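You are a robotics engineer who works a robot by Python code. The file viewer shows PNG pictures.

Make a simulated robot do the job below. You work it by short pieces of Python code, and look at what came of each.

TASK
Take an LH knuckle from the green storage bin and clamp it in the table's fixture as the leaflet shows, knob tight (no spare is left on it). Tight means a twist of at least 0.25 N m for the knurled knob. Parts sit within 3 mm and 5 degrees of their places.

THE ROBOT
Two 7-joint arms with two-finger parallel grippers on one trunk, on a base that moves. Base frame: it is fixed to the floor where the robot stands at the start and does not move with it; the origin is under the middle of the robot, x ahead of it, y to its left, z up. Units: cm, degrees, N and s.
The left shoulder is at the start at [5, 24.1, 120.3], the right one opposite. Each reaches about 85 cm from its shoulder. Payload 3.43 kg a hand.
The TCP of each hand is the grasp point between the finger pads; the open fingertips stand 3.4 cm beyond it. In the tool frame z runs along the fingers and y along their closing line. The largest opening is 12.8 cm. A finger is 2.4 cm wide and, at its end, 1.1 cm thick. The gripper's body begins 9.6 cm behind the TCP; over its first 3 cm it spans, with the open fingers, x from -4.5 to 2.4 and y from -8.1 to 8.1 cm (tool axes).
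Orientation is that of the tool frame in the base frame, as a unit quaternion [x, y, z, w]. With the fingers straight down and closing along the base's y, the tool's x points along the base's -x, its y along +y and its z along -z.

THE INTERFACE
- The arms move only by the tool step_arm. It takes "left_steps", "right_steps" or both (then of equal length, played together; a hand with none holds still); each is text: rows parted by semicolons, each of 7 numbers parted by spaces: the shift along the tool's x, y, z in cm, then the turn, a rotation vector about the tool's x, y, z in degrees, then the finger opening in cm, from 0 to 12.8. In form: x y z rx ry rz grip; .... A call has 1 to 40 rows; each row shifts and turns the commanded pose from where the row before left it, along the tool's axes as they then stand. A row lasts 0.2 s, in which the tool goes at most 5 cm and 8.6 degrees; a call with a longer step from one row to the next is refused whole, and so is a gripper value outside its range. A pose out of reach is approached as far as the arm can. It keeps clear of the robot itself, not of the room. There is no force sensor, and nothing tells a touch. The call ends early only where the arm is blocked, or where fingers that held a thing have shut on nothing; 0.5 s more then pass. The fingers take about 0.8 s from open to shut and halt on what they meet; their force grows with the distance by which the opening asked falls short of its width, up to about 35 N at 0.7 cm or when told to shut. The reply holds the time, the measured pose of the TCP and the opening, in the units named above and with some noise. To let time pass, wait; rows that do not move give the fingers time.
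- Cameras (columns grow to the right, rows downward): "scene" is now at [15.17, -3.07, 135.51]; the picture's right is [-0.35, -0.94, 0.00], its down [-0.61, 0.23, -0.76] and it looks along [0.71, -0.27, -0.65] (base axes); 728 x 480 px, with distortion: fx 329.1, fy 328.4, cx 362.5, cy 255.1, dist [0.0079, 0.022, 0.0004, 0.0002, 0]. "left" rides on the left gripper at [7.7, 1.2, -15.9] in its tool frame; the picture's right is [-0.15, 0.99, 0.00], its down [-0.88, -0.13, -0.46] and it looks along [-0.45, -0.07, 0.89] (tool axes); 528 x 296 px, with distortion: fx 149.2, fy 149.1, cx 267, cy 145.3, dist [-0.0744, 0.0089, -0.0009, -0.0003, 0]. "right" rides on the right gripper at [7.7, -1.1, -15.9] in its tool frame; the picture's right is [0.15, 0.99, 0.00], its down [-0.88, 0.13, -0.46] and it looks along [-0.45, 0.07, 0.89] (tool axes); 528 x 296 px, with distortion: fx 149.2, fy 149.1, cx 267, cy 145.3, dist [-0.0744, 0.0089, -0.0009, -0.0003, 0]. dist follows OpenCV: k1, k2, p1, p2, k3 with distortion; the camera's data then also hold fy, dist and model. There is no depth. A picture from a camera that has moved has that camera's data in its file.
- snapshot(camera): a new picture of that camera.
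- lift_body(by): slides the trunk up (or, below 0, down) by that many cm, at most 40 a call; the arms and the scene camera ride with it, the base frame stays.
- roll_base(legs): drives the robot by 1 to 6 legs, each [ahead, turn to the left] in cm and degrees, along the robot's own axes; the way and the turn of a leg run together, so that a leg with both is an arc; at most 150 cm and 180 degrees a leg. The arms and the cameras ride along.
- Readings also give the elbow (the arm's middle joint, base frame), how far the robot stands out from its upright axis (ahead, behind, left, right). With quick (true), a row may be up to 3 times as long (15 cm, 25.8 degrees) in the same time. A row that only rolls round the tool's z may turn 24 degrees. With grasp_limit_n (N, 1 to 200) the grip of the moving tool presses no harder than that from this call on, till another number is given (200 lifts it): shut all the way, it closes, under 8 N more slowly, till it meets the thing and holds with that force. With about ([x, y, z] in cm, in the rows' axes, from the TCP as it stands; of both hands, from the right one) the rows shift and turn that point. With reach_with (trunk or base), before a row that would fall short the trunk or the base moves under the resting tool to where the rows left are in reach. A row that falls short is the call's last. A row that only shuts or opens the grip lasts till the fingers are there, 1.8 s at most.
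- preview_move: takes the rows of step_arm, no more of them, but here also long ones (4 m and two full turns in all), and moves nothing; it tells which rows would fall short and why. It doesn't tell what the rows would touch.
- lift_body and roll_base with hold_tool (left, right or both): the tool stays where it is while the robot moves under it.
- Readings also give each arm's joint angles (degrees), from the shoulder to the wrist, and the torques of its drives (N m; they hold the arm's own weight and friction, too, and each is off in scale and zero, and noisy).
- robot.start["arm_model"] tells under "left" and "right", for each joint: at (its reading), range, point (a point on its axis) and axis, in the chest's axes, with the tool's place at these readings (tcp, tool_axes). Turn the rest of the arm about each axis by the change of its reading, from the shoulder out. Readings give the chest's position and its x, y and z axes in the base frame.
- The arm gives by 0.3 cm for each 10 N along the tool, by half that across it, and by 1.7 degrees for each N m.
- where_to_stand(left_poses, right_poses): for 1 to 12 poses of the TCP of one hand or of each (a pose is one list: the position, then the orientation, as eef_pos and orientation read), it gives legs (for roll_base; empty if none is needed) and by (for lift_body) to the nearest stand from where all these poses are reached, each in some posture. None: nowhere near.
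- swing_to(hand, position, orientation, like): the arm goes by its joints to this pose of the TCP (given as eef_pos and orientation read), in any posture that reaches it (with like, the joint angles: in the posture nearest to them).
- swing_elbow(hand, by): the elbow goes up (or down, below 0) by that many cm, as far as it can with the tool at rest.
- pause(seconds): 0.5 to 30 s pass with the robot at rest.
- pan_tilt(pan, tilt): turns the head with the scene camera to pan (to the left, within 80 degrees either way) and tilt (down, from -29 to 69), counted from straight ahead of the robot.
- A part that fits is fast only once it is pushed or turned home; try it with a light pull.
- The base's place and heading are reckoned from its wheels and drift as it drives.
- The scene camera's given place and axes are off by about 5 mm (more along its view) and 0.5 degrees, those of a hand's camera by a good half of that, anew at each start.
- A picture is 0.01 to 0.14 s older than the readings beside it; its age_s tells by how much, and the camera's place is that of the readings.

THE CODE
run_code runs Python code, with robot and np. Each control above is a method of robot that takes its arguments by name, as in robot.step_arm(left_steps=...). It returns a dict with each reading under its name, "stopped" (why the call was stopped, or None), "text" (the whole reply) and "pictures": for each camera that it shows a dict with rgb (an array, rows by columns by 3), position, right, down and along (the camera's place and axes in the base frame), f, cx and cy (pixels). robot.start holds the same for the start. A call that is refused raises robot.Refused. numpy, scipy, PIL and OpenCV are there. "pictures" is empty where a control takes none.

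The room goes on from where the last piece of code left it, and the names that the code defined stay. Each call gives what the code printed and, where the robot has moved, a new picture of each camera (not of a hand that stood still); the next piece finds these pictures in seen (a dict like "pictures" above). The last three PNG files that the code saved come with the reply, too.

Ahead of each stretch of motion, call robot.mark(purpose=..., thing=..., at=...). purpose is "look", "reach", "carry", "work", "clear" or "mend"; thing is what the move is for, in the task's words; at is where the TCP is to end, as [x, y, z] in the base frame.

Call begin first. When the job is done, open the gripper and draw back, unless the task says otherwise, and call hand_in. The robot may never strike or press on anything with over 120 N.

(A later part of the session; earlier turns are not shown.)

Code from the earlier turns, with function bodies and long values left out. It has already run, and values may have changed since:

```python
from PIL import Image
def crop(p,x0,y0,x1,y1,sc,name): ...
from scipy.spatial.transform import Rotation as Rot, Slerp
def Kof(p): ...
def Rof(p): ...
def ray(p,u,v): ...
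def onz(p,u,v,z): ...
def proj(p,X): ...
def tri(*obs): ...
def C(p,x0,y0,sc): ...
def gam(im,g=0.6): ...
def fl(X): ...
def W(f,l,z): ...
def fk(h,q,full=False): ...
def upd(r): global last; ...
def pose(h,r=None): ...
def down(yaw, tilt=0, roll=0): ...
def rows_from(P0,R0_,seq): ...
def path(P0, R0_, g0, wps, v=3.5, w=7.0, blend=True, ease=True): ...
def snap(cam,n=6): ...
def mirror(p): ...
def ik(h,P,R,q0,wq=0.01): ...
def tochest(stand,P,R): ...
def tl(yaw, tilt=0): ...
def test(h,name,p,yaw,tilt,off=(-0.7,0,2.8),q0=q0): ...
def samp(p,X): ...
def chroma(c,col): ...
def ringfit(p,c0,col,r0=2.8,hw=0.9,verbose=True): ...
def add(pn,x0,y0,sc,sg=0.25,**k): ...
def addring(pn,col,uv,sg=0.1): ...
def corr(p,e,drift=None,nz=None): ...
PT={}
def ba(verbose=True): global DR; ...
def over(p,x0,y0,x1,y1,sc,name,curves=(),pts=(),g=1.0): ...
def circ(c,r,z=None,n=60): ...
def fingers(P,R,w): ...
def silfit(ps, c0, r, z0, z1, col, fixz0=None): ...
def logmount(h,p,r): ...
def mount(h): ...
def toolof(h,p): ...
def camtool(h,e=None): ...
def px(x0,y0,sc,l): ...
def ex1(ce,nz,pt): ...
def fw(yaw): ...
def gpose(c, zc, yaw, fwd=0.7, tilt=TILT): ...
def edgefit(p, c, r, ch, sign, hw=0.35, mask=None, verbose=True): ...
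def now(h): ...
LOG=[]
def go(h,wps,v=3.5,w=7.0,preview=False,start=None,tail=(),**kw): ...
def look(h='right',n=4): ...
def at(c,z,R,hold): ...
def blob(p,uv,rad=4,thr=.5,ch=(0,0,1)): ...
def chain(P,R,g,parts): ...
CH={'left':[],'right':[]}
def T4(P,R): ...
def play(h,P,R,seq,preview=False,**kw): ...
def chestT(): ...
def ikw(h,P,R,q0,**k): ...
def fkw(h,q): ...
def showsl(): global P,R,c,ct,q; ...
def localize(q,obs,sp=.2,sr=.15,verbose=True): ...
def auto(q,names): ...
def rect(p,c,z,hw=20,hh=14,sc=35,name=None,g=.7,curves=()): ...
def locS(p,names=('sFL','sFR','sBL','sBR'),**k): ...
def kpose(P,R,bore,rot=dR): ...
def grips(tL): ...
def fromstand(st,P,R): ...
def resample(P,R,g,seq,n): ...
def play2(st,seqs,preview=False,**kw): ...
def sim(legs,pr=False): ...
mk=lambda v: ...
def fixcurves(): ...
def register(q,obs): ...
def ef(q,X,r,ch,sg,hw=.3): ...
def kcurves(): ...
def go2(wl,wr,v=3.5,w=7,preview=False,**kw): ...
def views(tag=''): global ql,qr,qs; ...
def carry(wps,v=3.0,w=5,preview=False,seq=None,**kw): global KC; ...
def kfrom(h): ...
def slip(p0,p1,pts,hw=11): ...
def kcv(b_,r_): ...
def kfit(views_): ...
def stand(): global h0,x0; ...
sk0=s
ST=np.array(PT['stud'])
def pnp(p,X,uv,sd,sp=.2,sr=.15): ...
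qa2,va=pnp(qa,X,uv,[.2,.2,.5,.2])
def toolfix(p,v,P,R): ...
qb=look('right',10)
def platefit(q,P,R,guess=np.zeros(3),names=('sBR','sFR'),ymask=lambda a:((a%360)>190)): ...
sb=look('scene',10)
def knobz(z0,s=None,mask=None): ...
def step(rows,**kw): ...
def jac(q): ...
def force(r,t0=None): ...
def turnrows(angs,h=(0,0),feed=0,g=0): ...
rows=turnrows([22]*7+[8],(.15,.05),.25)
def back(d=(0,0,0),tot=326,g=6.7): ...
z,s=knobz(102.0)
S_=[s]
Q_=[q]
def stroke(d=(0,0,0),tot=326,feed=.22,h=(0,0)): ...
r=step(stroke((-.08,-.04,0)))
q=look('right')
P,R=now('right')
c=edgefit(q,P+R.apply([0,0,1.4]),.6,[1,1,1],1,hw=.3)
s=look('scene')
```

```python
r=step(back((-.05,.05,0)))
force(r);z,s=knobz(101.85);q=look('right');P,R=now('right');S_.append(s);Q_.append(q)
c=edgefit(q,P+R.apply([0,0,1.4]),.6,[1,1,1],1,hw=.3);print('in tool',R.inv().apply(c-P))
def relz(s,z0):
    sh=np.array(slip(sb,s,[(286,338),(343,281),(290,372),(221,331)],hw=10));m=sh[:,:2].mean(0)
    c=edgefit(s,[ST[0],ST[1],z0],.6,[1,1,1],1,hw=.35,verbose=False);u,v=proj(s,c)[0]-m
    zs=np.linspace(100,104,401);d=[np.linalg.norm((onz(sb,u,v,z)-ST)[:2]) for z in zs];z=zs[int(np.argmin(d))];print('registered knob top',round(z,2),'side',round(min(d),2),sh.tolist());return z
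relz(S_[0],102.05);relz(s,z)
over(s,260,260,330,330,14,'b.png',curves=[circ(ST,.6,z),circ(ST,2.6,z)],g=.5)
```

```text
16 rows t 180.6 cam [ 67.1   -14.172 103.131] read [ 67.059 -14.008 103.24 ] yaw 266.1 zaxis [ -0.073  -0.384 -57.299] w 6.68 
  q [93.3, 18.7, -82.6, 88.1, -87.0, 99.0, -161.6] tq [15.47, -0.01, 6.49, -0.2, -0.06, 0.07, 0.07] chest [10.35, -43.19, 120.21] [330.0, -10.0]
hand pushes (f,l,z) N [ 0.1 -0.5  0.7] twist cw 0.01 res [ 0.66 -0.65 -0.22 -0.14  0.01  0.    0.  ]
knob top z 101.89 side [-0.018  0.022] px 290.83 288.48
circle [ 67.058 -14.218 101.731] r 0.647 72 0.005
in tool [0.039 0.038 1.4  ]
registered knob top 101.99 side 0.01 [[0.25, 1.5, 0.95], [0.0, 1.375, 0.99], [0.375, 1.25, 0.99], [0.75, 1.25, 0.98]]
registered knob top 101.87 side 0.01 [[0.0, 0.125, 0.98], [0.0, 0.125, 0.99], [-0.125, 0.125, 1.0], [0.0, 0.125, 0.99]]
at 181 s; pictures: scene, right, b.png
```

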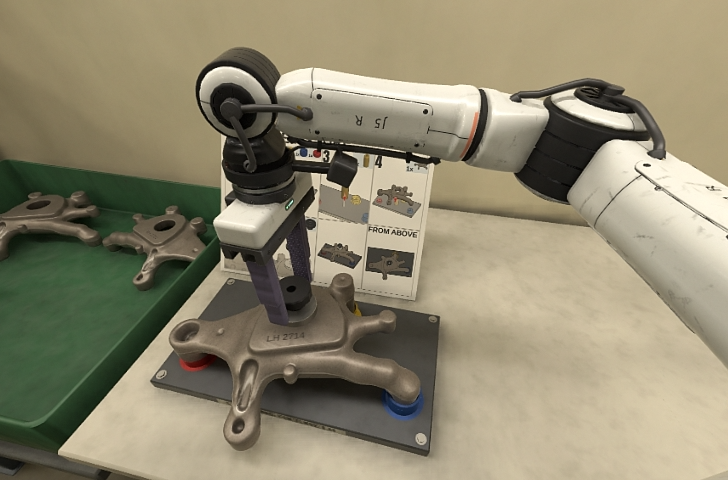

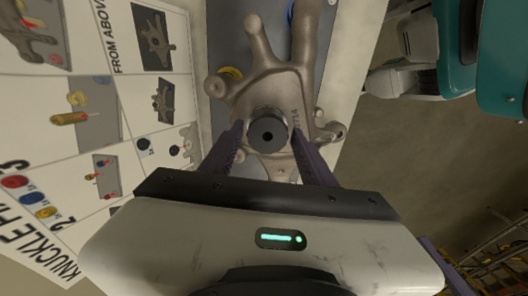

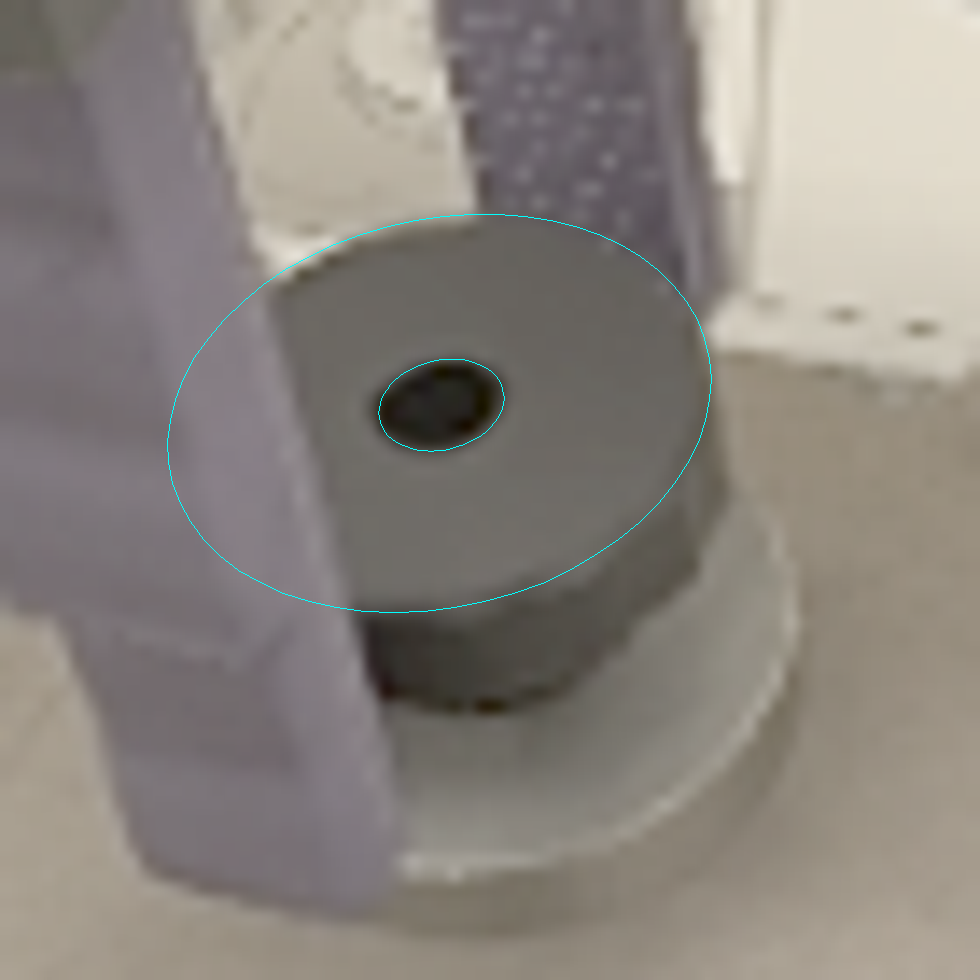

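```python
def check(z0):
    s=look('scene',8);q=look('right');P,R=now('right');S_.append(s);Q_.append(q);z=relz(s,z0)
    c=edgefit(q,P+R.apply([0,0,1.35]),.6,[1,1,1],1,hw=.3);h=R.inv().apply(c-P);print('in tool',h)
    over(s,260,260,330,330,12,'b.png',curves=[circ(ST,.6,z)],g=.5);return z,h
r=step(stroke((.03,0,0),feed=.15),grasp_limit_n=22);x=force(r)
if not r['stopped'] and -x[3]<.15:
    r=step(back());z,h=check(101.72)
```

```text
17 rows t 185.1 cam [ 67.009 -14.207 103.034] read [ 67.058 -14.115 102.96 ] yaw 299.8 zaxis [ -0.175  -0.116 -57.3  ] w 5.24 
  q [101.0, 19.6, -93.4, 89.0, -79.6, 90.6, 164.0] tq [16.86, 0.95, 7.42, -1.85, -0.6, -0.06, 0.09] chest [10.48, -43.36, 120.39] [10.0, -330.0]
hand pushes (f,l,z) N [2.1 0.5 3.9] twist cw 0.05 res [ 0.27 -0.38 -0.23 -0.92  0.07 -0.   -0.02]
16 rows t 189.1 cam [ 67.153 -14.236 103.123] read [ 67.143 -14.168 103.11 ] yaw 266.1 zaxis [  0.052  -0.137 -57.3  ] w 6.63 
  q [92.7, 19.3, -82.2, 88.9, -87.6, 98.8, -161.5] tq [14.76, -0.14, 6.99, -0.44, -0.02, 0.07, 0.01] chest [10.49, -43.37, 120.39] [330.0, -10.0]
registered knob top 101.7 side 0.01 [[0.125, 0.875, 0.98], [0.0, 0.875, 0.99], [0.125, 0.75, 1.0], [0.375, 0.75, 0.99]]
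circle [ 67.091 -14.177 101.773] r 0.648 72 0.006
in tool [-0.058  0.067  1.35 ]
at 189 s; pictures: scene, b.png
```

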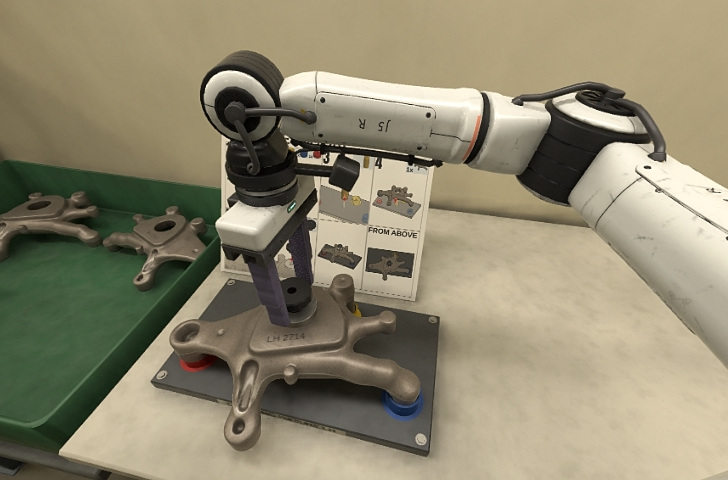

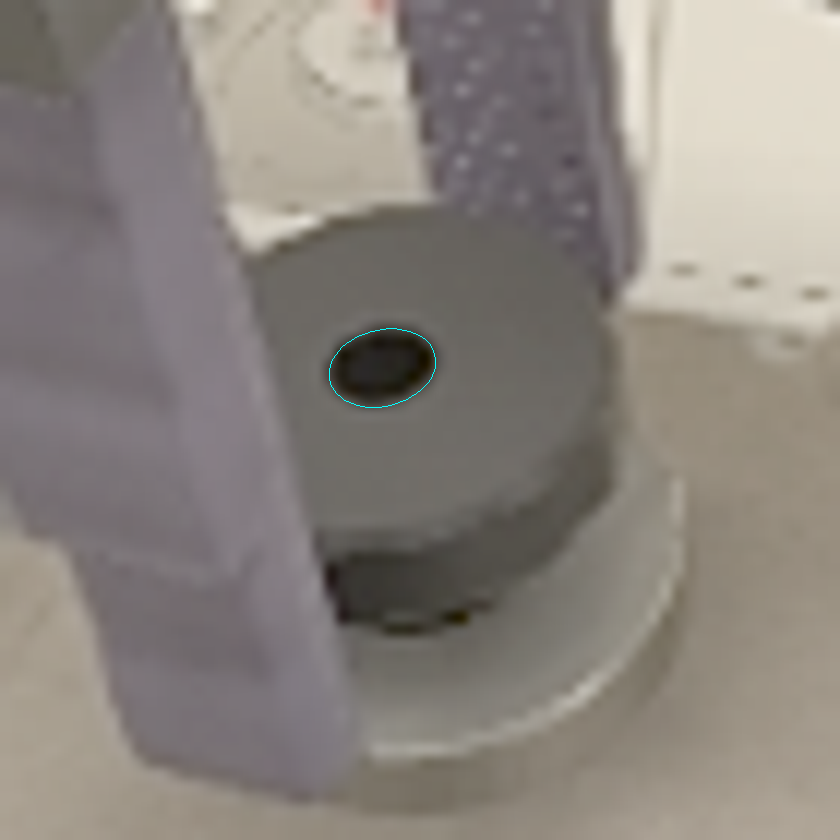

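```python
r=step(stroke((-.04,0.01,0),feed=.18));x=force(r)
if not r['stopped'] and -x[3]<.15:
    r=step(back());z,h=check(101.55)
```

```text
17 rows t 193.5 cam [ 67.056 -14.184 102.996] read [ 66.989 -14.185 103.03 ] yaw 300.0 zaxis [ -0.052  -0.182 -57.3  ] w 5.17 
  q [100.5, 19.5, -92.7, 88.9, -80.1, 91.1, 164.0] tq [16.29, 1.09, 7.31, -1.79, -0.41, 0.09, 0.07] chest [10.41, -43.19, 120.3] [10.0, -330.0]
hand pushes (f,l,z) N [ 1.6 -0.2  3.6] twist cw 0.04 res [-0.02 -0.17 -0.17 -1.1   0.08 -0.   -0.03]
16 rows t 197.6 cam [ 67.032 -14.091 102.96 ] read [ 66.996 -14.15  103.04 ] yaw 266.1 zaxis [  0.001  -0.086 -57.3  ] w 6.63 
  q [92.9, 19.0, -82.6, 88.7, -87.4, 98.7, -161.5] tq [14.32, 0.38, 6.9, -0.07, 0.01, -0.02, 0.04] chest [10.4, -43.22, 120.26] [330.0, -10.0]
registered knob top 101.58 side 0.0 [[0.125, 0.25, 0.96], [0.0, 0.25, 0.99], [0.0, 0.25, 1.0], [0.125, 0.25, 0.99]]
circle [ 67.033 -14.111 101.61 ] r 0.644 72 0.006
in tool [ 0.018 -0.002  1.35 ]
at 198 s; pictures: scene, b.png
```

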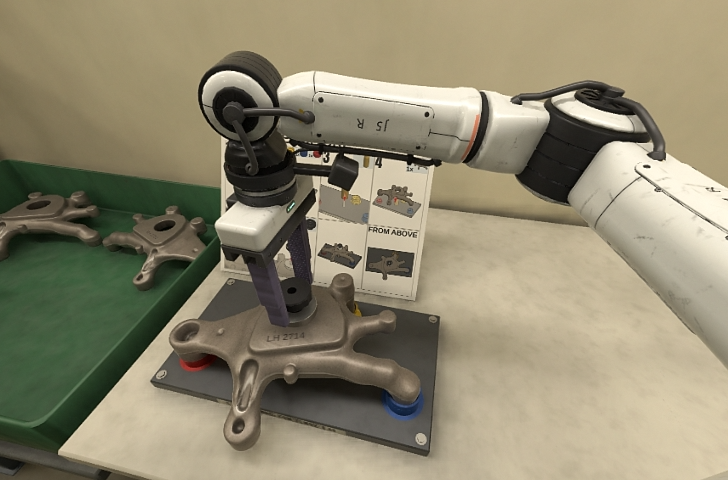

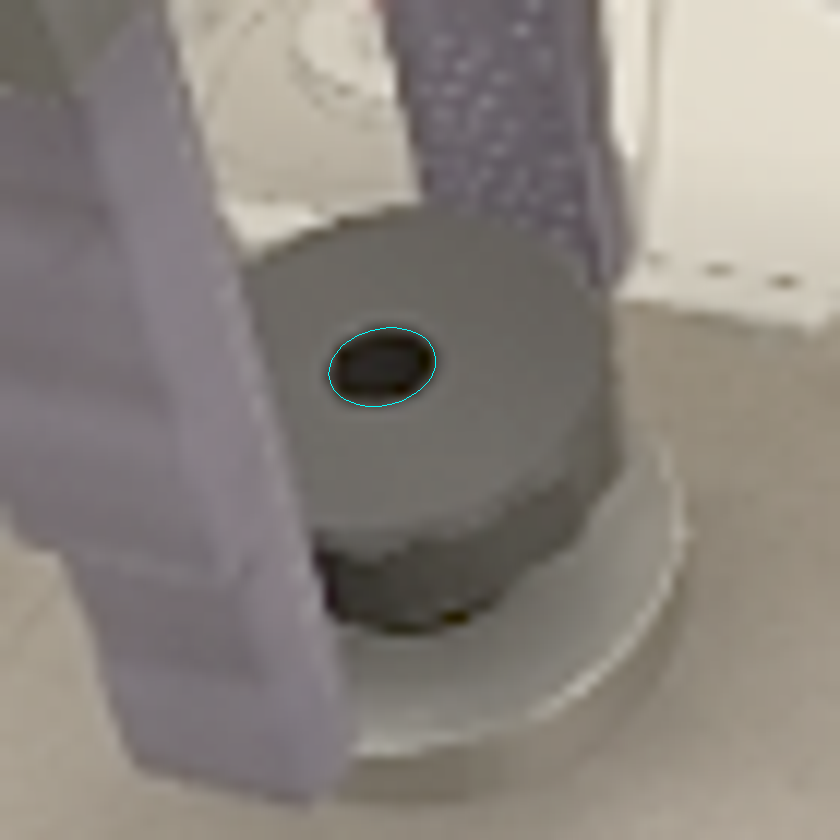

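```python
def feel(d,parts,feed=.16):
    for i,angs in enumerate(parts):
        rows=([[*d,0,0,0,6.0],[0,0,0,0,0,0,0]] if i==0 and d is not None else [])+turnrows(angs,(0,0),feed)
        r=step(rows);x=force(r)
        if r['stopped'] or -x[3]>.14: return r,False
    return r,True
r,free=feel((0,-.03,0),[[16.5,23,23,23,23]]*3)
if free:
    r=step(back(tot=325.5));z,h=check(101.43)
```

```text
7 rows t 200.3 cam [ 67.127 -14.362 102.915] read [ 67.019 -14.291 102.98 ] yaw 157.1 zaxis [  0.502  -0.48  -57.296] w 5.2 
  q [94.0, 19.3, -84.6, 88.9, -86.6, 97.4, -52.6] tq [16.13, -1.24, 8.13, 0.14, 0.32, -1.24, 0.1] chest [10.42, -43.27, 120.55] [250.0, -110.0]
hand pushes (f,l,z) N [-2.4  3.7  2.3] twist cw 0.04 res [ 0.61 -0.02 -0.21 -0.13  0.02 -0.01 -0.  ]
5 rows t 201.8 cam [ 67.073 -14.054 102.822] read [ 67.071 -14.067 102.86 ] yaw 49.7 zaxis [  0.378  -0.238 -57.298] w 5.3 
  q [97.9, 19.4, -88.6, 88.7, -82.9, 94.4, 54.6] tq [14.77, -0.73, 7.29, -0.52, 0.66, -0.52, 0.6] chest [10.46, -43.3, 119.84] [120.0, -220.0]
hand pushes (f,l,z) N [-3.   0.9  1.1] twist cw 0.55 res [ 0.17 -0.46 -0.12 -0.61  0.04  0.   -0.01]
at 202 s; pictures: scene, right
```

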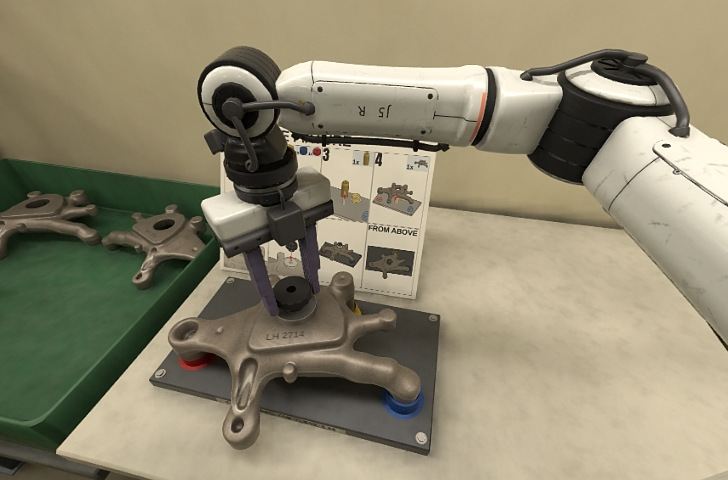

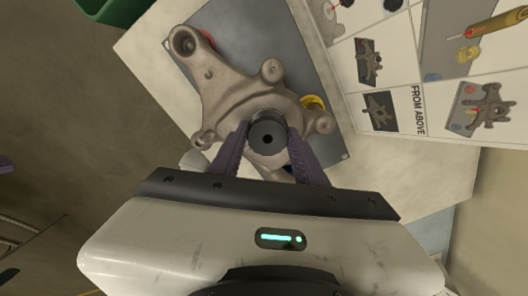

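```python
s=look('scene',12);q=look('right',10);P,R=now('right');z=relz(s,101.5);st_=s;qt_=q
c=edgefit(q,P+R.apply([0,0,1.35]),.6,[1,1,1],1,hw=.3);print('in tool',R.inv().apply(c-P))
pts=[(286,338),(343,281),(290,372),(221,331),(186,331),(238,427),(386,319),(404,385),(161,375),(420,438),(432,319),(231,282)]
for p_,o_ in zip(pts,slip(sb,s,pts,hw=9)): print(p_,o_)
over(s,260,260,330,330,14,'b.png',curves=[circ(ST,.6,z),circ(ST,1.4,z-3),circ(ST,2.9,98.3)],g=.5)
over(s,140,250,450,460,3.6,'c.png',curves=kcurves(),g=.8)
over(q,220,85,320,175,9,'a.png',g=.6)
```

```text
registered knob top 101.54 side 0.01 [[-0.5, -1.25, 0.97], [-0.125, -1.375, 0.99], [-0.5, -1.125, 0.99], [-0.75, -1.125, 0.99]]
circle [ 66.976 -14.308 101.472] r 0.636 72 0.006
in tool [-0.258  0.08   1.35 ]
(286, 338) (-0.5, -1.25, 0.97)
(343, 281) (-0.25, -1.375, 0.98)
(290, 372) (-0.5, -1.125, 0.99)
(221, 331) (-0.75, -1.125, 0.99)
(186, 331) (-1.0, -1.0, 1.0)
(238, 427) (-0.875, -0.875, 1.0)
(386, 319) (0.0, -1.125, 0.99)
(404, 385) (0.0, -1.125, 1.0)
(161, 375) (-1.0, -0.875, 0.99)
(420, 438) (0.125, -0.875, 0.99)
(432, 319) (0.25, -1.0, 1.0)
(231, 282) (-0.5, -1.125, 0.99)
at 202 s; pictures: b.png, c.png, a.png
```

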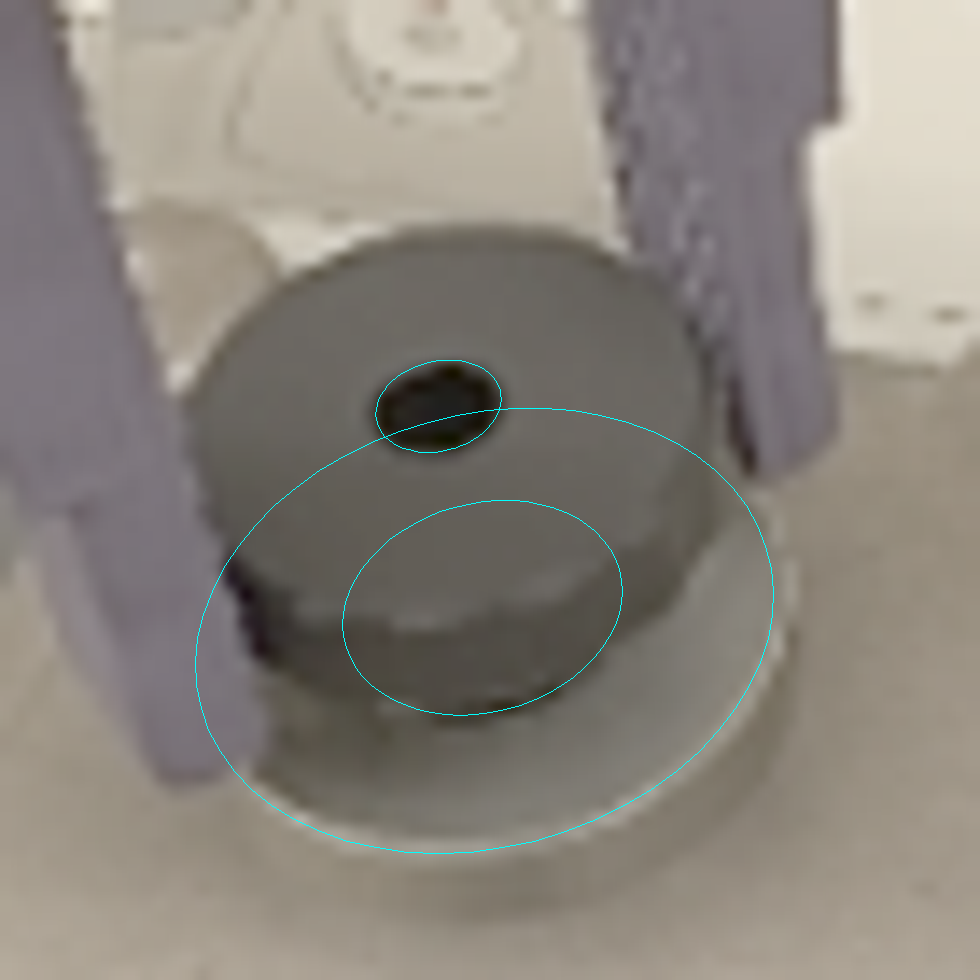

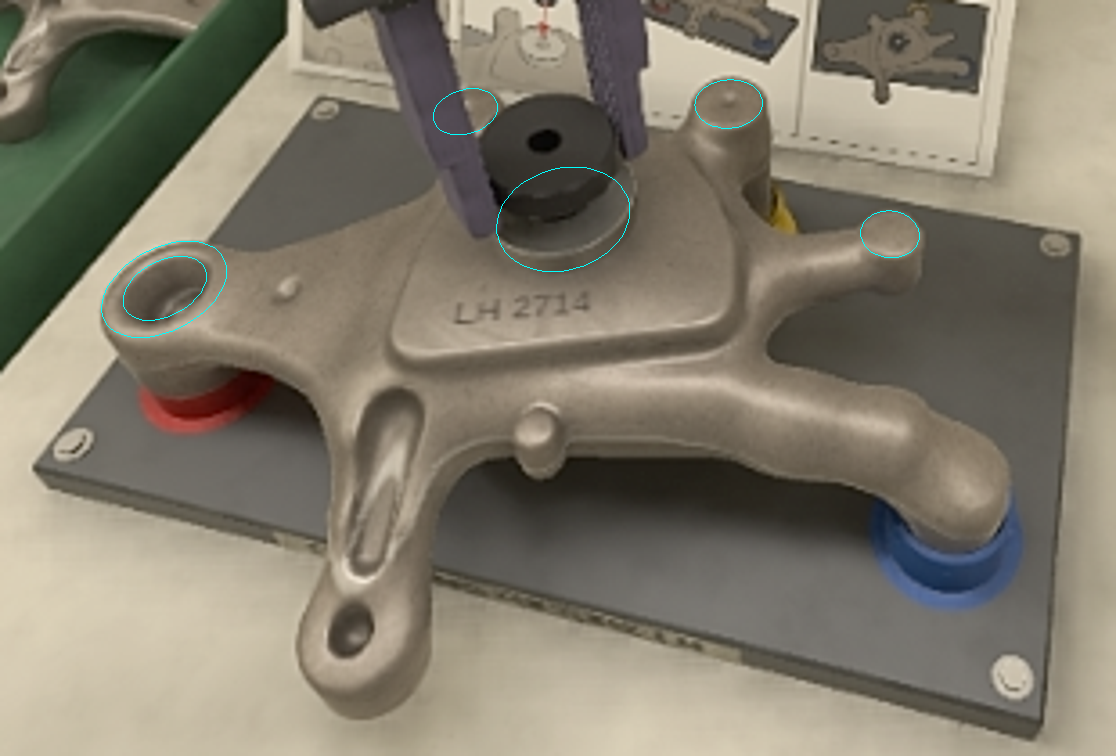

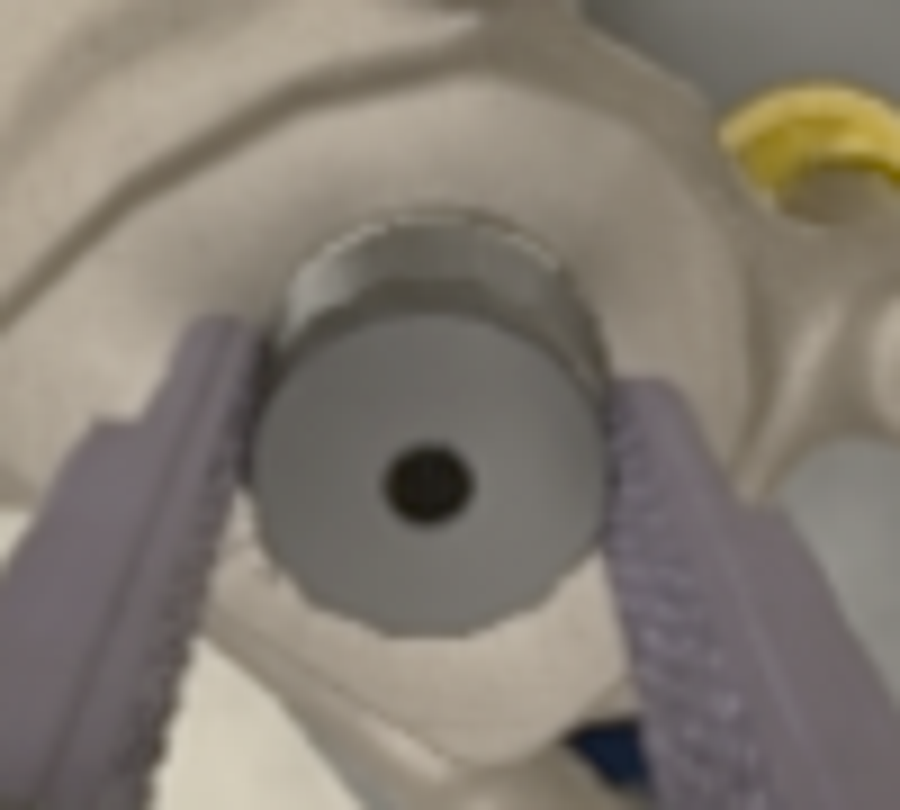

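```python
print('scene chest/cam',fl(sk0['position']),fl(sb['position']),slip(sb,sk0,[(286,338),(343,281),(290,372),(221,331)],hw=10))
for z_ in(98.1,98.3,98.5,98.7):
    print(z_)
    c1=edgefit(qa2,[ST[0],ST[1],z_],2.95,[1,1,1],-1,hw=.4,mask=lambda a:((a%360)<215)|((a%360)>345))
    c2=edgefit(sk0,[ST[0],ST[1],z_],2.95,[-2,2,1],-1,hw=.4)
over(sk0,265,280,325,335,16,'b.png',curves=[circ(ST,.55),circ(ST,.55,98.3)],g=.8)
print(len(CH['right']))
for e in LOG[-14:]: print(e[0],e[1]['t'],fl(e[2]),e[1][e[0]+'_width'],e[1][e[0]+'_joint torques'])
```

```text
scene chest/cam [ 39.96  -30.659 135.01 ] [ 39.973 -30.664 135.1  ] [(-0.125, -0.5, 0.95), (0.125, -0.625, 0.93), (-0.125, -0.375, 0.99), (-0.125, -0.375, 0.97)]
98.1
circle [ 67.352 -14.306  98.1  ] r 3.023 46 0.012
circle [ 67.547 -14.408  98.1  ] r 2.994 70 0.015
98.3
circle [ 67.361 -14.427  98.3  ] r 2.997 46 0.012
circle [ 67.398 -14.496  98.3  ] r 2.978 70 0.015
98.5
circle [ 67.369 -14.548  98.5  ] r 2.972 46 0.012
circle [ 67.249 -14.584  98.5  ] r 2.962 70 0.015
98.7
circle [ 67.378 -14.669  98.7  ] r 2.947 46 0.012
circle [ 67.099 -14.672  98.7  ] r 2.946 70 0.015
29
left 85.9 [67.112 39.919 83.796] 12.8 [8.61, 2.16, 3.8, -2.13, 0.15, -1.05, -0.19]
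left 87.8 [68.373 40.168 84.73 ] 0.0 [-3.0, 3.27, -2.63, 0.52, 0.75, 4.5, 0.06]
right 139.1 [106.841 -68.186  90.869] 8.47 [11.16, 3.98, 3.72, 0.21, -0.08, -0.48, 0.09]
right 140.4 [106.546 -68.106  88.797] 7.57 [10.44, 3.83, 3.83, -0.29, -0.07, -0.48, 0.07]
right 141.6 [106.569 -68.217  88.863] 5.93 [10.57, 4.2, 4.44, -0.45, 0.11, -0.46, -0.02]
right 146.9 [ 66.702 -14.645 104.192] 5.93 [14.48, 0.79, 8.41, -0.44, -0.22, -0.53, 0.02]
right 148.1 [ 66.907 -14.741 102.438] 5.93 [14.79, 1.18, 7.94, -1.01, -0.51, -0.49, 0.01]
right 149.1 [ 66.845 -14.676 101.082] 5.93 [10.17, 0.68, 4.48, -0.5, -0.28, -0.37, -0.01]
right 150.7 [ 66.888 -14.998 106.272] 7.77 [13.55, -0.24, 7.04, -1.1, -0.11, -0.28, -0.03]
right 154.3 [ 96.75  -53.113  92.57 ] 7.77 [11.75, 2.7, 6.11, 0.52, -0.07, -0.1, 0.05]
right 155.6 [ 96.572 -53.105  89.251] 6.63 [12.06, 3.73, 6.1, 0.41, 0.02, -0.02, 0.05]
right 157.1 [ 96.445 -53.279  89.365] 5.33 [11.44, 2.75, 6.02, -0.19, 0.0, -0.02, 0.03]
right 161.0 [ 67.31  -20.987 106.12 ] 5.33 [13.36, 0.38, 7.02, -0.44, 0.03, -0.09, 0.03]
right 162.4 [ 67.224 -14.085 104.376] 5.33 [14.99, 1.06, 7.15, -0.2, -0.05, -0.1, 0.06]
at 202 s; pictures: b.png
```

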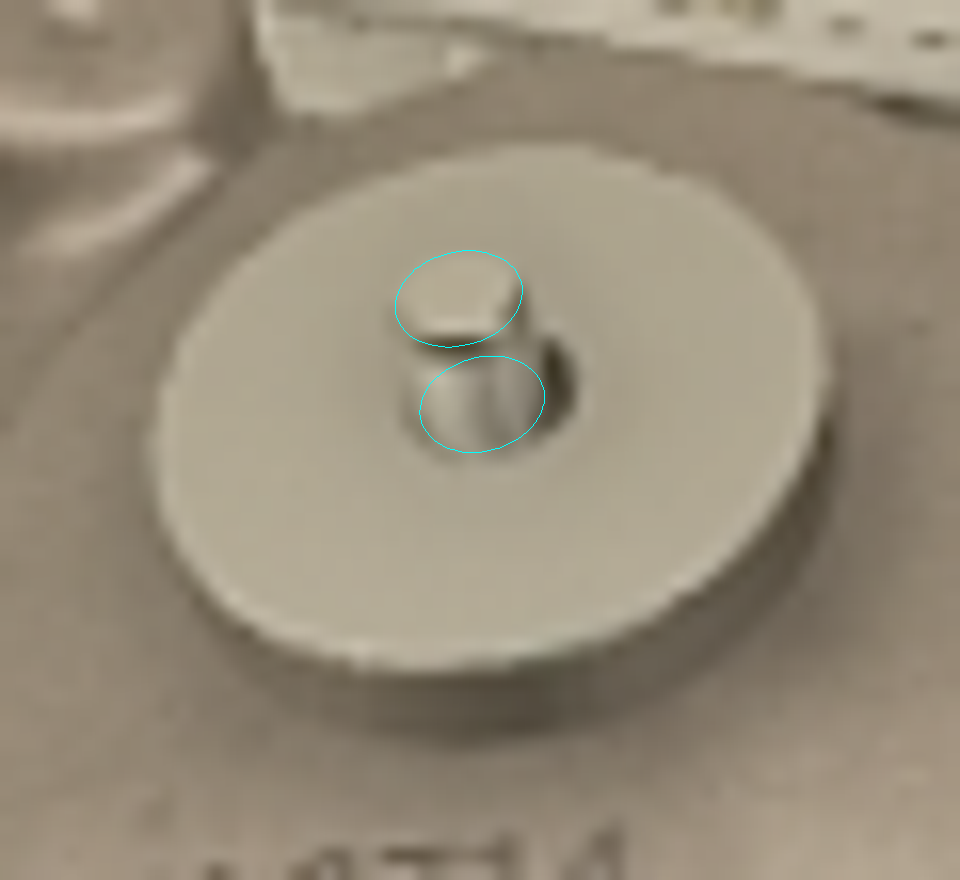

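```python
ql=look('left',10);print(fl(ql['position']),proj(ql,ST))
crop(ql,0,0,528,296,2,'c.png')
pics={}
def scan(n,v,d=0):
    if isinstance(v,dict):
        if 'rgb' in v and 'position' in v: pics[n]=v
        elif d<3:
            for k,x in list(v.items()): scan(f'{n}[{k!r}]',x,d+1)
    elif isinstance(v,(list,tuple)) and d<2 and len(v)<100:
        for i,x in enumerate(v): scan(f'{n}[{i}]',x,d+1)
for n,v in list(globals().items()):
    if n not in('pics','__builtins__'): scan(n,v)
for n,p in pics.items():
    try:
        d=PT['kh']-np.array(p['position']);uv=proj(p,PT['kh'])[0];H,Wd=np.asarray(p['rgb']).shape[:2]
        if d@np.array(p['along'])>0 and -30<uv[0]<Wd+30 and -30<uv[1]<H+30: print(n,uv.round(),'px/cm',round(p['f']/np.linalg.norm(d),1),'elev',round(np.degrees(np.arcsin(-d[2]/np.linalg.norm(d)))),fl(p['position']).round())
    except Exception as e: print(n,e)
```

```text
[ 39.667   3.389 125.844] [[177.832 -12.312]]
seen['scene'] [528. 260.] px/cm 4.3 elev 37 [ 40. -31. 135.]
seen['right'] [425. 175.] px/cm 2.5 elev 30 [ 71.  -7. 119.]
s [529. 260.] px/cm 4.3 elev 38 [ 40. -31. 135.]
S0 [567. 196.] px/cm 3.0 elev 26 [ 15.   3. 136.]
R0 [146. 169.] px/cm 1.8 elev 38 [ 39. -26. 138.]
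L0 [107. 203.] px/cm 1.5 elev 26 [ 28.   8. 132.]
S1 [567. 196.] px/cm 3.0 elev 26 [ 15.   3. 136.]
L1 [ 63. 213.] px/cm 1.1 elev 19 [ 11.  38. 132.]
R1 [146. 169.] px/cm 1.8 elev 38 [ 39. -26. 138.]
p1 [146. 169.] px/cm 1.8 elev 38 [ 39. -26. 138.]
p2 [146. 169.] px/cm 1.8 elev 38 [ 39. -26. 138.]
S2 [510. 264.] px/cm 4.2 elev 38 [ 43. -24. 136.]
L2 [ 88. 183.] px/cm 1.5 elev 27 [ 37.  11. 132.]
R2 [223. 143.] px/cm 2.6 elev 59 [ 67. -52. 138.]
PIC['S1'][0] [567. 196.] px/cm 3.0 elev 26 [ 15.   3. 136.]
PIC['R1'][0] [146. 169.] px/cm 1.8 elev 38 [ 39. -26. 138.]
PIC['L0'][0] [107. 203.] px/cm 1.5 elev 26 [ 28.   8. 132.]
PIC['S2'][0] [510. 264.] px/cm 4.2 elev 38 [ 43. -24. 136.]
PIC['R2'][0] [223. 143.] px/cm 2.6 elev 59 [ 67. -52. 138.]
PIC['L2'][0] [ 88. 183.] px/cm 1.5 elev 27 [ 37.  11. 132.]
PIC['R3'][0] [399. 206.] px/cm 4.0 elev 39 [ 70. -41. 111.]
CP['S1'] [563. 194.] px/cm 3.0 elev 26 [ 16.   2. 135.]
CP['R1'] [148. 170.] px/cm 1.9 elev 38 [ 39. -27. 138.]
CP['L0'] [110. 203.] px/cm 1.5 elev 26 [ 28.   7. 132.]
CP['S2'] [511. 264.] px/cm 4.3 elev 38 [ 43. -24. 135.]
CP['R2'] [223. 142.] px/cm 2.6 elev 60 [ 67. -52. 137.]
CP['L2'] [ 89. 181.] px/cm 1.5 elev 27 [ 37.  11. 132.]
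CP['R3'] [399. 205.] px/cm 4.0 elev 38 [ 70. -41. 111.]
R3 [399. 206.] px/cm 4.0 elev 39 [ 70. -41. 111.]
S3 [510. 264.] px/cm 4.2 elev 38 [ 43. -24. 136.]
q [424. 174.] px/cm 2.5 elev 30 [ 71.  -7. 119.]
Lx [ 88. 182.] px/cm 1.5 elev 27 [ 37.  11. 132.]
Rx [399. 206.] px/cm 4.0 elev 39 [ 70. -41. 111.]
R4 [360. 313.] px/cm 3.1 elev 29 [ 74. -18. 111.]
S4 [511. 263.] px/cm 4.3 elev 38 [ 43. -24. 135.]
R5 [148.  99.] px/cm 5.1 elev 53 [ 95. -71. 111.]
S5 [510. 264.] px/cm 4.3 elev 38 [ 43. -24. 135.]
R7 [370. 141.] px/cm 5.4 elev 51 [ 81. -46. 110.]
R10 [320. 160.] px/cm 4.7 elev 65 [ 91. -41. 117.]
S6 [510. 264.] px/cm 4.3 elev 38 [ 43. -24. 135.]
R11 [325. 265.] px/cm 2.5 elev 41 [ 68. -18. 127.]
S7 [510. 263.] px/cm 4.3 elev 38 [ 43. -24. 135.]
q11 [325. 264.] px/cm 2.5 elev 40 [ 68. -18. 127.]
S8 [510. 264.] px/cm 4.3 elev 38 [ 43. -24. 135.]
S9 [752. 281.] px/cm 4.1 elev 35 [ 40. -21. 133.]
S9c [755. 280.] px/cm 4.2 elev 35 [ 40. -21. 133.]
S10 [581. 197.] px/cm 4.3 elev 36 [ 42. -25. 133.]
S10c [584. 197.] px/cm 4.3 elev 36 [ 42. -25. 133.]
L3 [146. 204.] px/cm 1.7 elev 30 [ 50.   5. 132.]
S11 [581. 196.] px/cm 4.3 elev 36 [ 42. -25. 133.]
S11c [584. 197.] px/cm 4.3 elev 36 [ 42. -25. 133.]
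L3c [145. 203.] px/cm 1.7 elev 30 [ 49.   5. 132.]
S12 [581. 196.] px/cm 4.3 elev 36 [ 42. -25. 133.]
S12c [584. 196.] px/cm 4.3 elev 36 [ 42. -25. 133.]
S13 [580. 196.] px/cm 4.3 elev 36 [ 42. -25. 133.]
S13c [583. 196.] px/cm 4.3 elev 36 [ 42. -25. 133.]
R12 [316. 219.] px/cm 2.3 elev 34 [ 65. -10. 124.]
R13 [282. 274.] px/cm 1.4 elev 20 [ 56.  36. 124.]
qr [311. 105.] px/cm 3.9 elev 71 [ 84. -53. 124.]
qs [528. 261.] px/cm 4.3 elev 38 [ 40. -31. 135.]
qsc [424. 154.] px/cm 3.2 elev 27 [ 34.  13. 135.]
qrc [367. 238.] px/cm 2.7 elev 24 [ 60. -19. 111.]
qq [424. 153.] px/cm 3.2 elev 27 [ 34.  13. 135.]
S16 [527. 261.] px/cm 4.3 elev 38 [ 40. -31. 135.]
qW [147. 197.] px/cm 5.7 elev 44 [109. -67. 106.]
R20 [361. 246.] px/cm 2.4 elev 35 [ 66. -12. 124.]
qk0 [267. 137.] px/cm 7.9 elev 66 [ 89. -51. 105.]
sk0 [529. 261.] px/cm 4.3 elev 38 [ 40. -31. 135.]
sb [528. 261.] px/cm 4.3 elev 38 [ 40. -31. 135.]
S_[0] [528. 262.] px/cm 4.3 elev 38 [ 40. -31. 135.]
S_[1] [528. 261.] px/cm 4.3 elev 38 [ 40. -31. 135.]
S_[2] [528. 262.] px/cm 4.3 elev 38 [ 40. -31. 135.]
S_[3] [528. 261.] px/cm 4.3 elev 38 [ 40. -31. 135.]
st_ [529. 260.] px/cm 4.3 elev 38 [ 40. -31. 135.]
qt_ [424. 174.] px/cm 2.5 elev 30 [ 71.  -7. 119.]
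at 202 s; pictures: c.png
```

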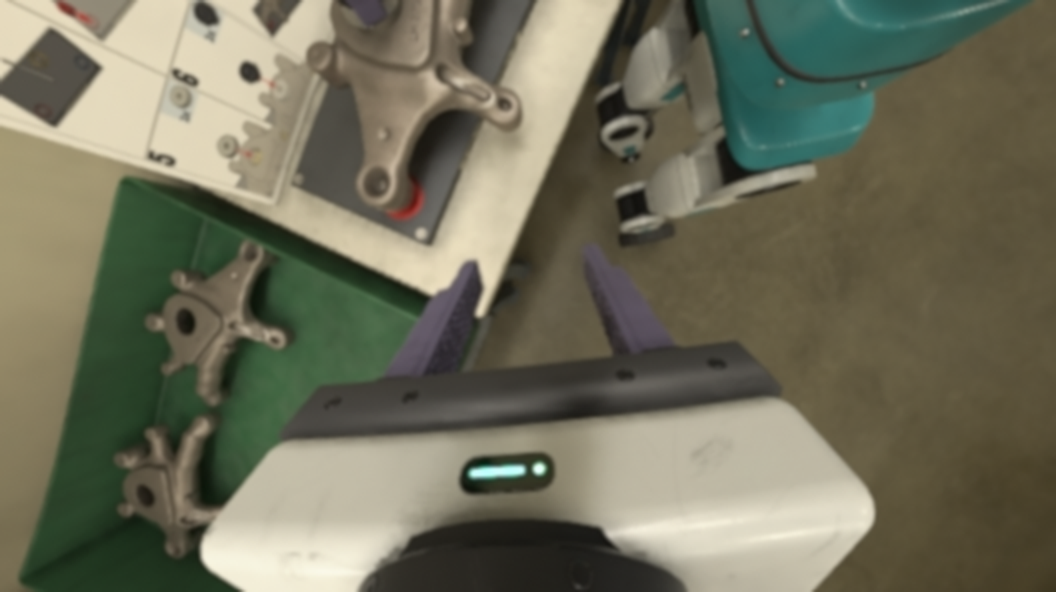

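```python
ims=[]
for n in ['qW','S16',"CP['S2']","CP['R3']",'qq',"CP['S1']"]:
    p=pics[n];c=edgefit(p,PT['kh'],.6,[1,1,1],1,hw=.45)
    u,v=proj(p,c-[0,0,1.2])[0].round().astype(int)
    over(p,u-24,v-22,u+24,v+22,10,'t.png',curves=[circ(c,.6),circ(c,1.4,c[2]-3.0)],g=.6);ims.append(np.array(Image.open('t.png')))
Image.fromarray(np.vstack([np.hstack(ims[:3]),np.hstack(ims[3:])])).save('a.png')
ims=[]
for p,z0 in [(sb,103.0),(S_[0],102.),(S_[1],101.87),(S_[2],101.7),(S_[3],101.58),(st_,101.5)]:
    c=edgefit(p,[ST[0],ST[1],z0],.6,[1,1,1],1,hw=.35)
    u,v=proj(p,ST)[0].round().astype(int)
    over(p,u-24,v-20,u+24,v+28,10,'t.png',pts=[c-[0,0,3.0]+1.4*np.array([np.cos(a),np.sin(a),0]) for a in np.radians(np.array([150,180,210,240,270])-21.3)],g=.5);ims.append(np.array(Image.open('t.png')))
Image.fromarray(np.vstack([np.hstack(ims[:3]),np.hstack(ims[3:])])).save('b.png')
```

```text
circle [ 96.568 -53.693  87.956] r 0.939 54 0.078
circle [ 96.544 -53.471  87.956] r 0.622 72 0.019
circle [ 97.103 -52.425  87.956] r 2.6 51 0.038
circle [4148.31  4467.16    87.956] r 6071.655 0 nan
circle [ 96.296 -53.205  87.956] r 1.461 48 0.092
circle [ 96.108 -53.213  87.956] r 0.312 59 0.023
circle [ 67.316 -14.52  103.   ] r 0.608 72 0.014
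circle [ 67.354 -14.418 102.   ] r 0.603 72 0.012
circle [ 67.316 -14.427 101.87 ] r 0.605 72 0.013
circle [ 67.346 -14.438 101.7  ] r 0.609 72 0.01
circle [ 67.32 -14.45 101.58] r 0.613 72 0.009
circle [ 67.304 -14.46  101.5  ] r 0.616 72 0.009
at 202 s; pictures: a.png, t.png, b.png
```

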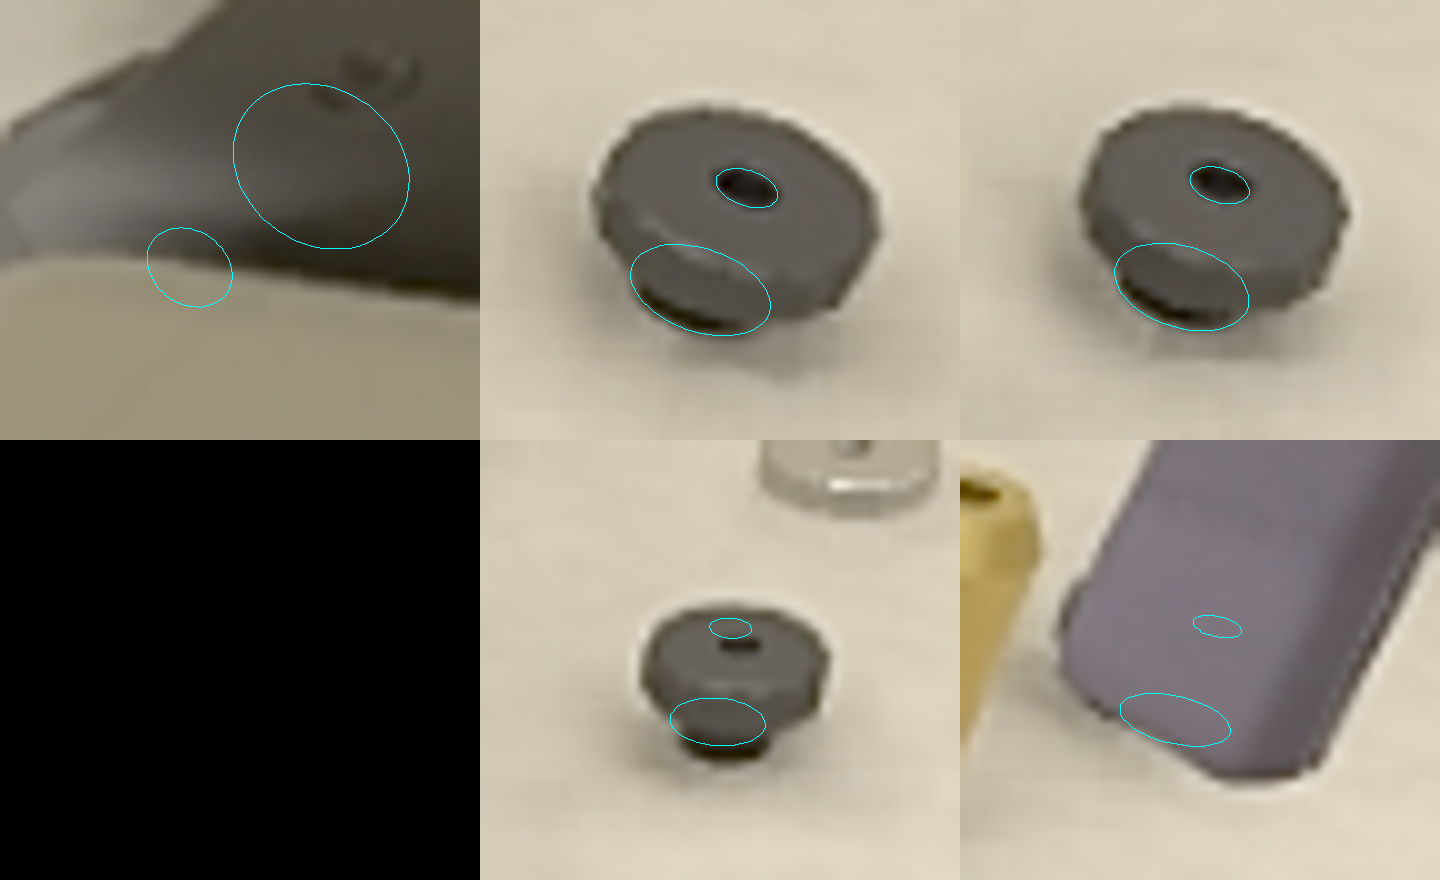

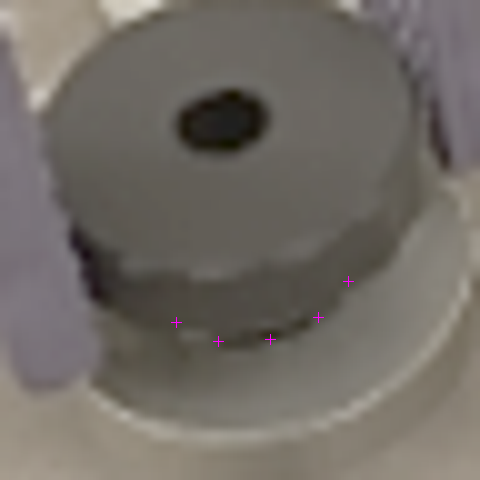

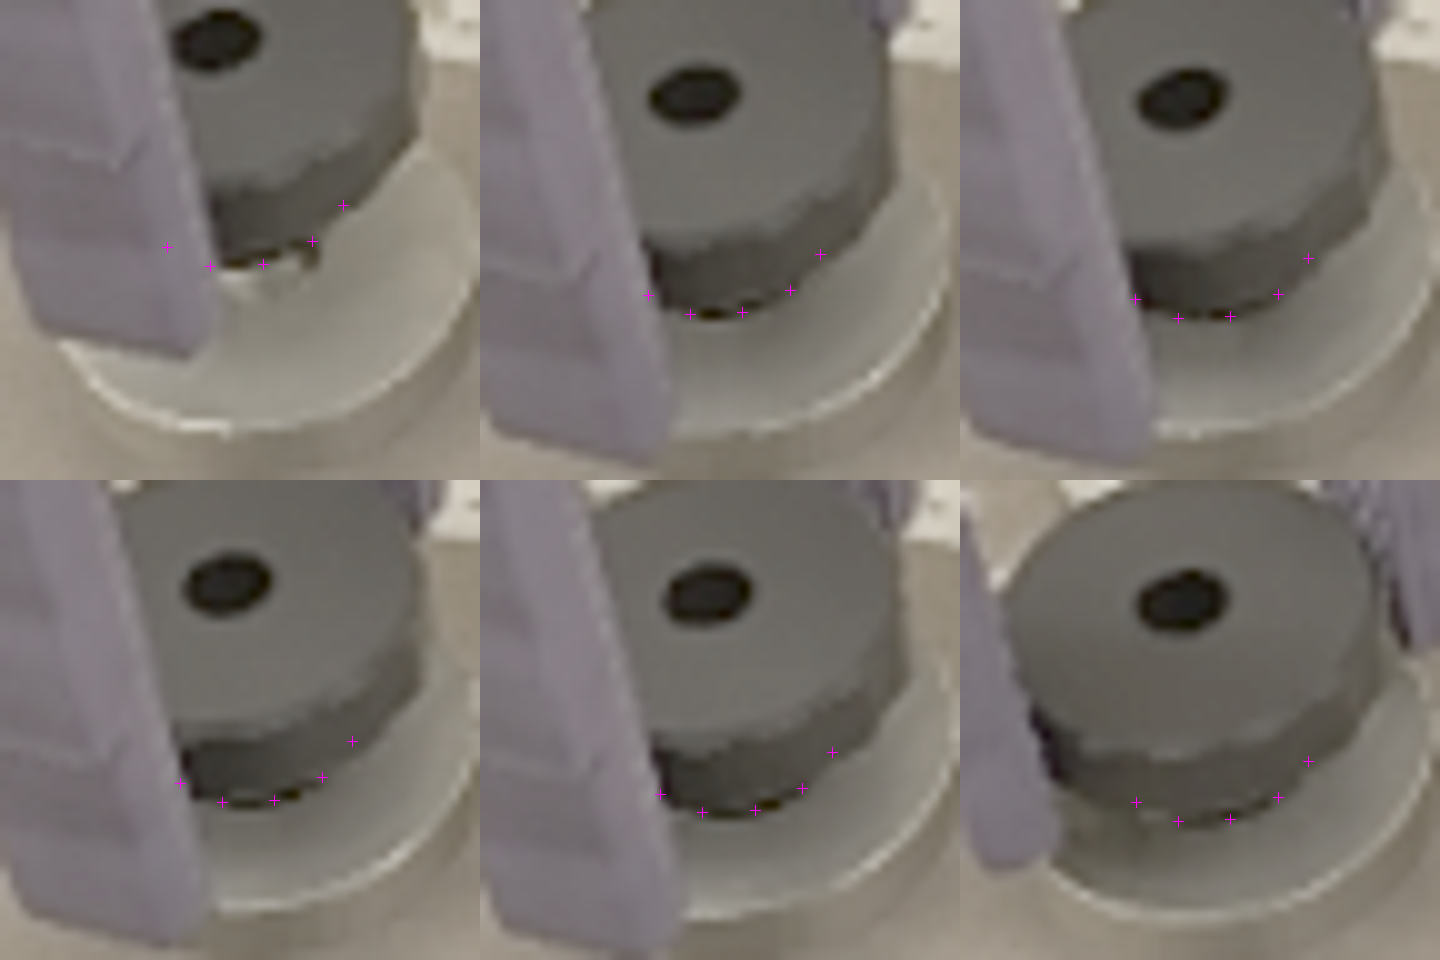

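```python
r=step([[0,0,0,0,0,0,0],[0,0,0,0,0,1.0,0],[0,0,0,0,0,1.0,0],[0,0,0,0,0,1.0,0]],grasp_limit_n=200);force(r)
s=look('scene',12);q=look('right',10);P,R=now('right');z=relz(s,101.5)
c=edgefit(q,P+R.apply([-.2,0,1.35]),.6,[1,1,1],1,hw=.3);print('in tool',R.inv().apply(c-P))
ims=[]
for p in(st_,s):
    u,v=proj(p,ST)[0].round().astype(int);over(p,u-24,v-24,u+24,v+26,12,'t.png',g=.5);ims.append(np.array(Image.open('t.png')))
for p in(qt_,q):
    over(p,244,110,292,160,12,'t.png',g=.5);ims.append(np.array(Image.open('t.png')))
import os;os.remove('t.png')
Image.fromarray(np.vstack([np.hstack(ims[:2]),np.hstack(ims[2:])])).save('a.png')
```

```text
4 rows t 203.0 cam [ 67.099 -14.111 102.867] read [ 67.081 -14.063 102.86 ] yaw 47.0 zaxis [  0.141  -0.237 -57.299] w 5.3 
  q [97.9, 19.4, -88.7, 88.5, -82.8, 94.4, 57.2] tq [15.14, -0.82, 7.04, -0.34, 0.45, -0.64, 0.75] chest [10.45, -43.31, 119.84] [110.0, -230.0]
hand pushes (f,l,z) N [-2.5  1.5  0.5] twist cw 0.69 res [ 0.66 -0.73 -0.22 -0.14  0.01  0.    0.  ]
registered knob top 101.53 side 0.01 [[-0.375, -1.375, 0.97], [0.0, -1.5, 0.99], [-0.375, -1.25, 0.99], [-0.625, -1.25, 0.98]]
circle [ 66.976 -14.358 101.517] r 0.637 72 0.009
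in tool [-0.263  0.073  1.35 ]
at 203 s; pictures: scene, a.png
```

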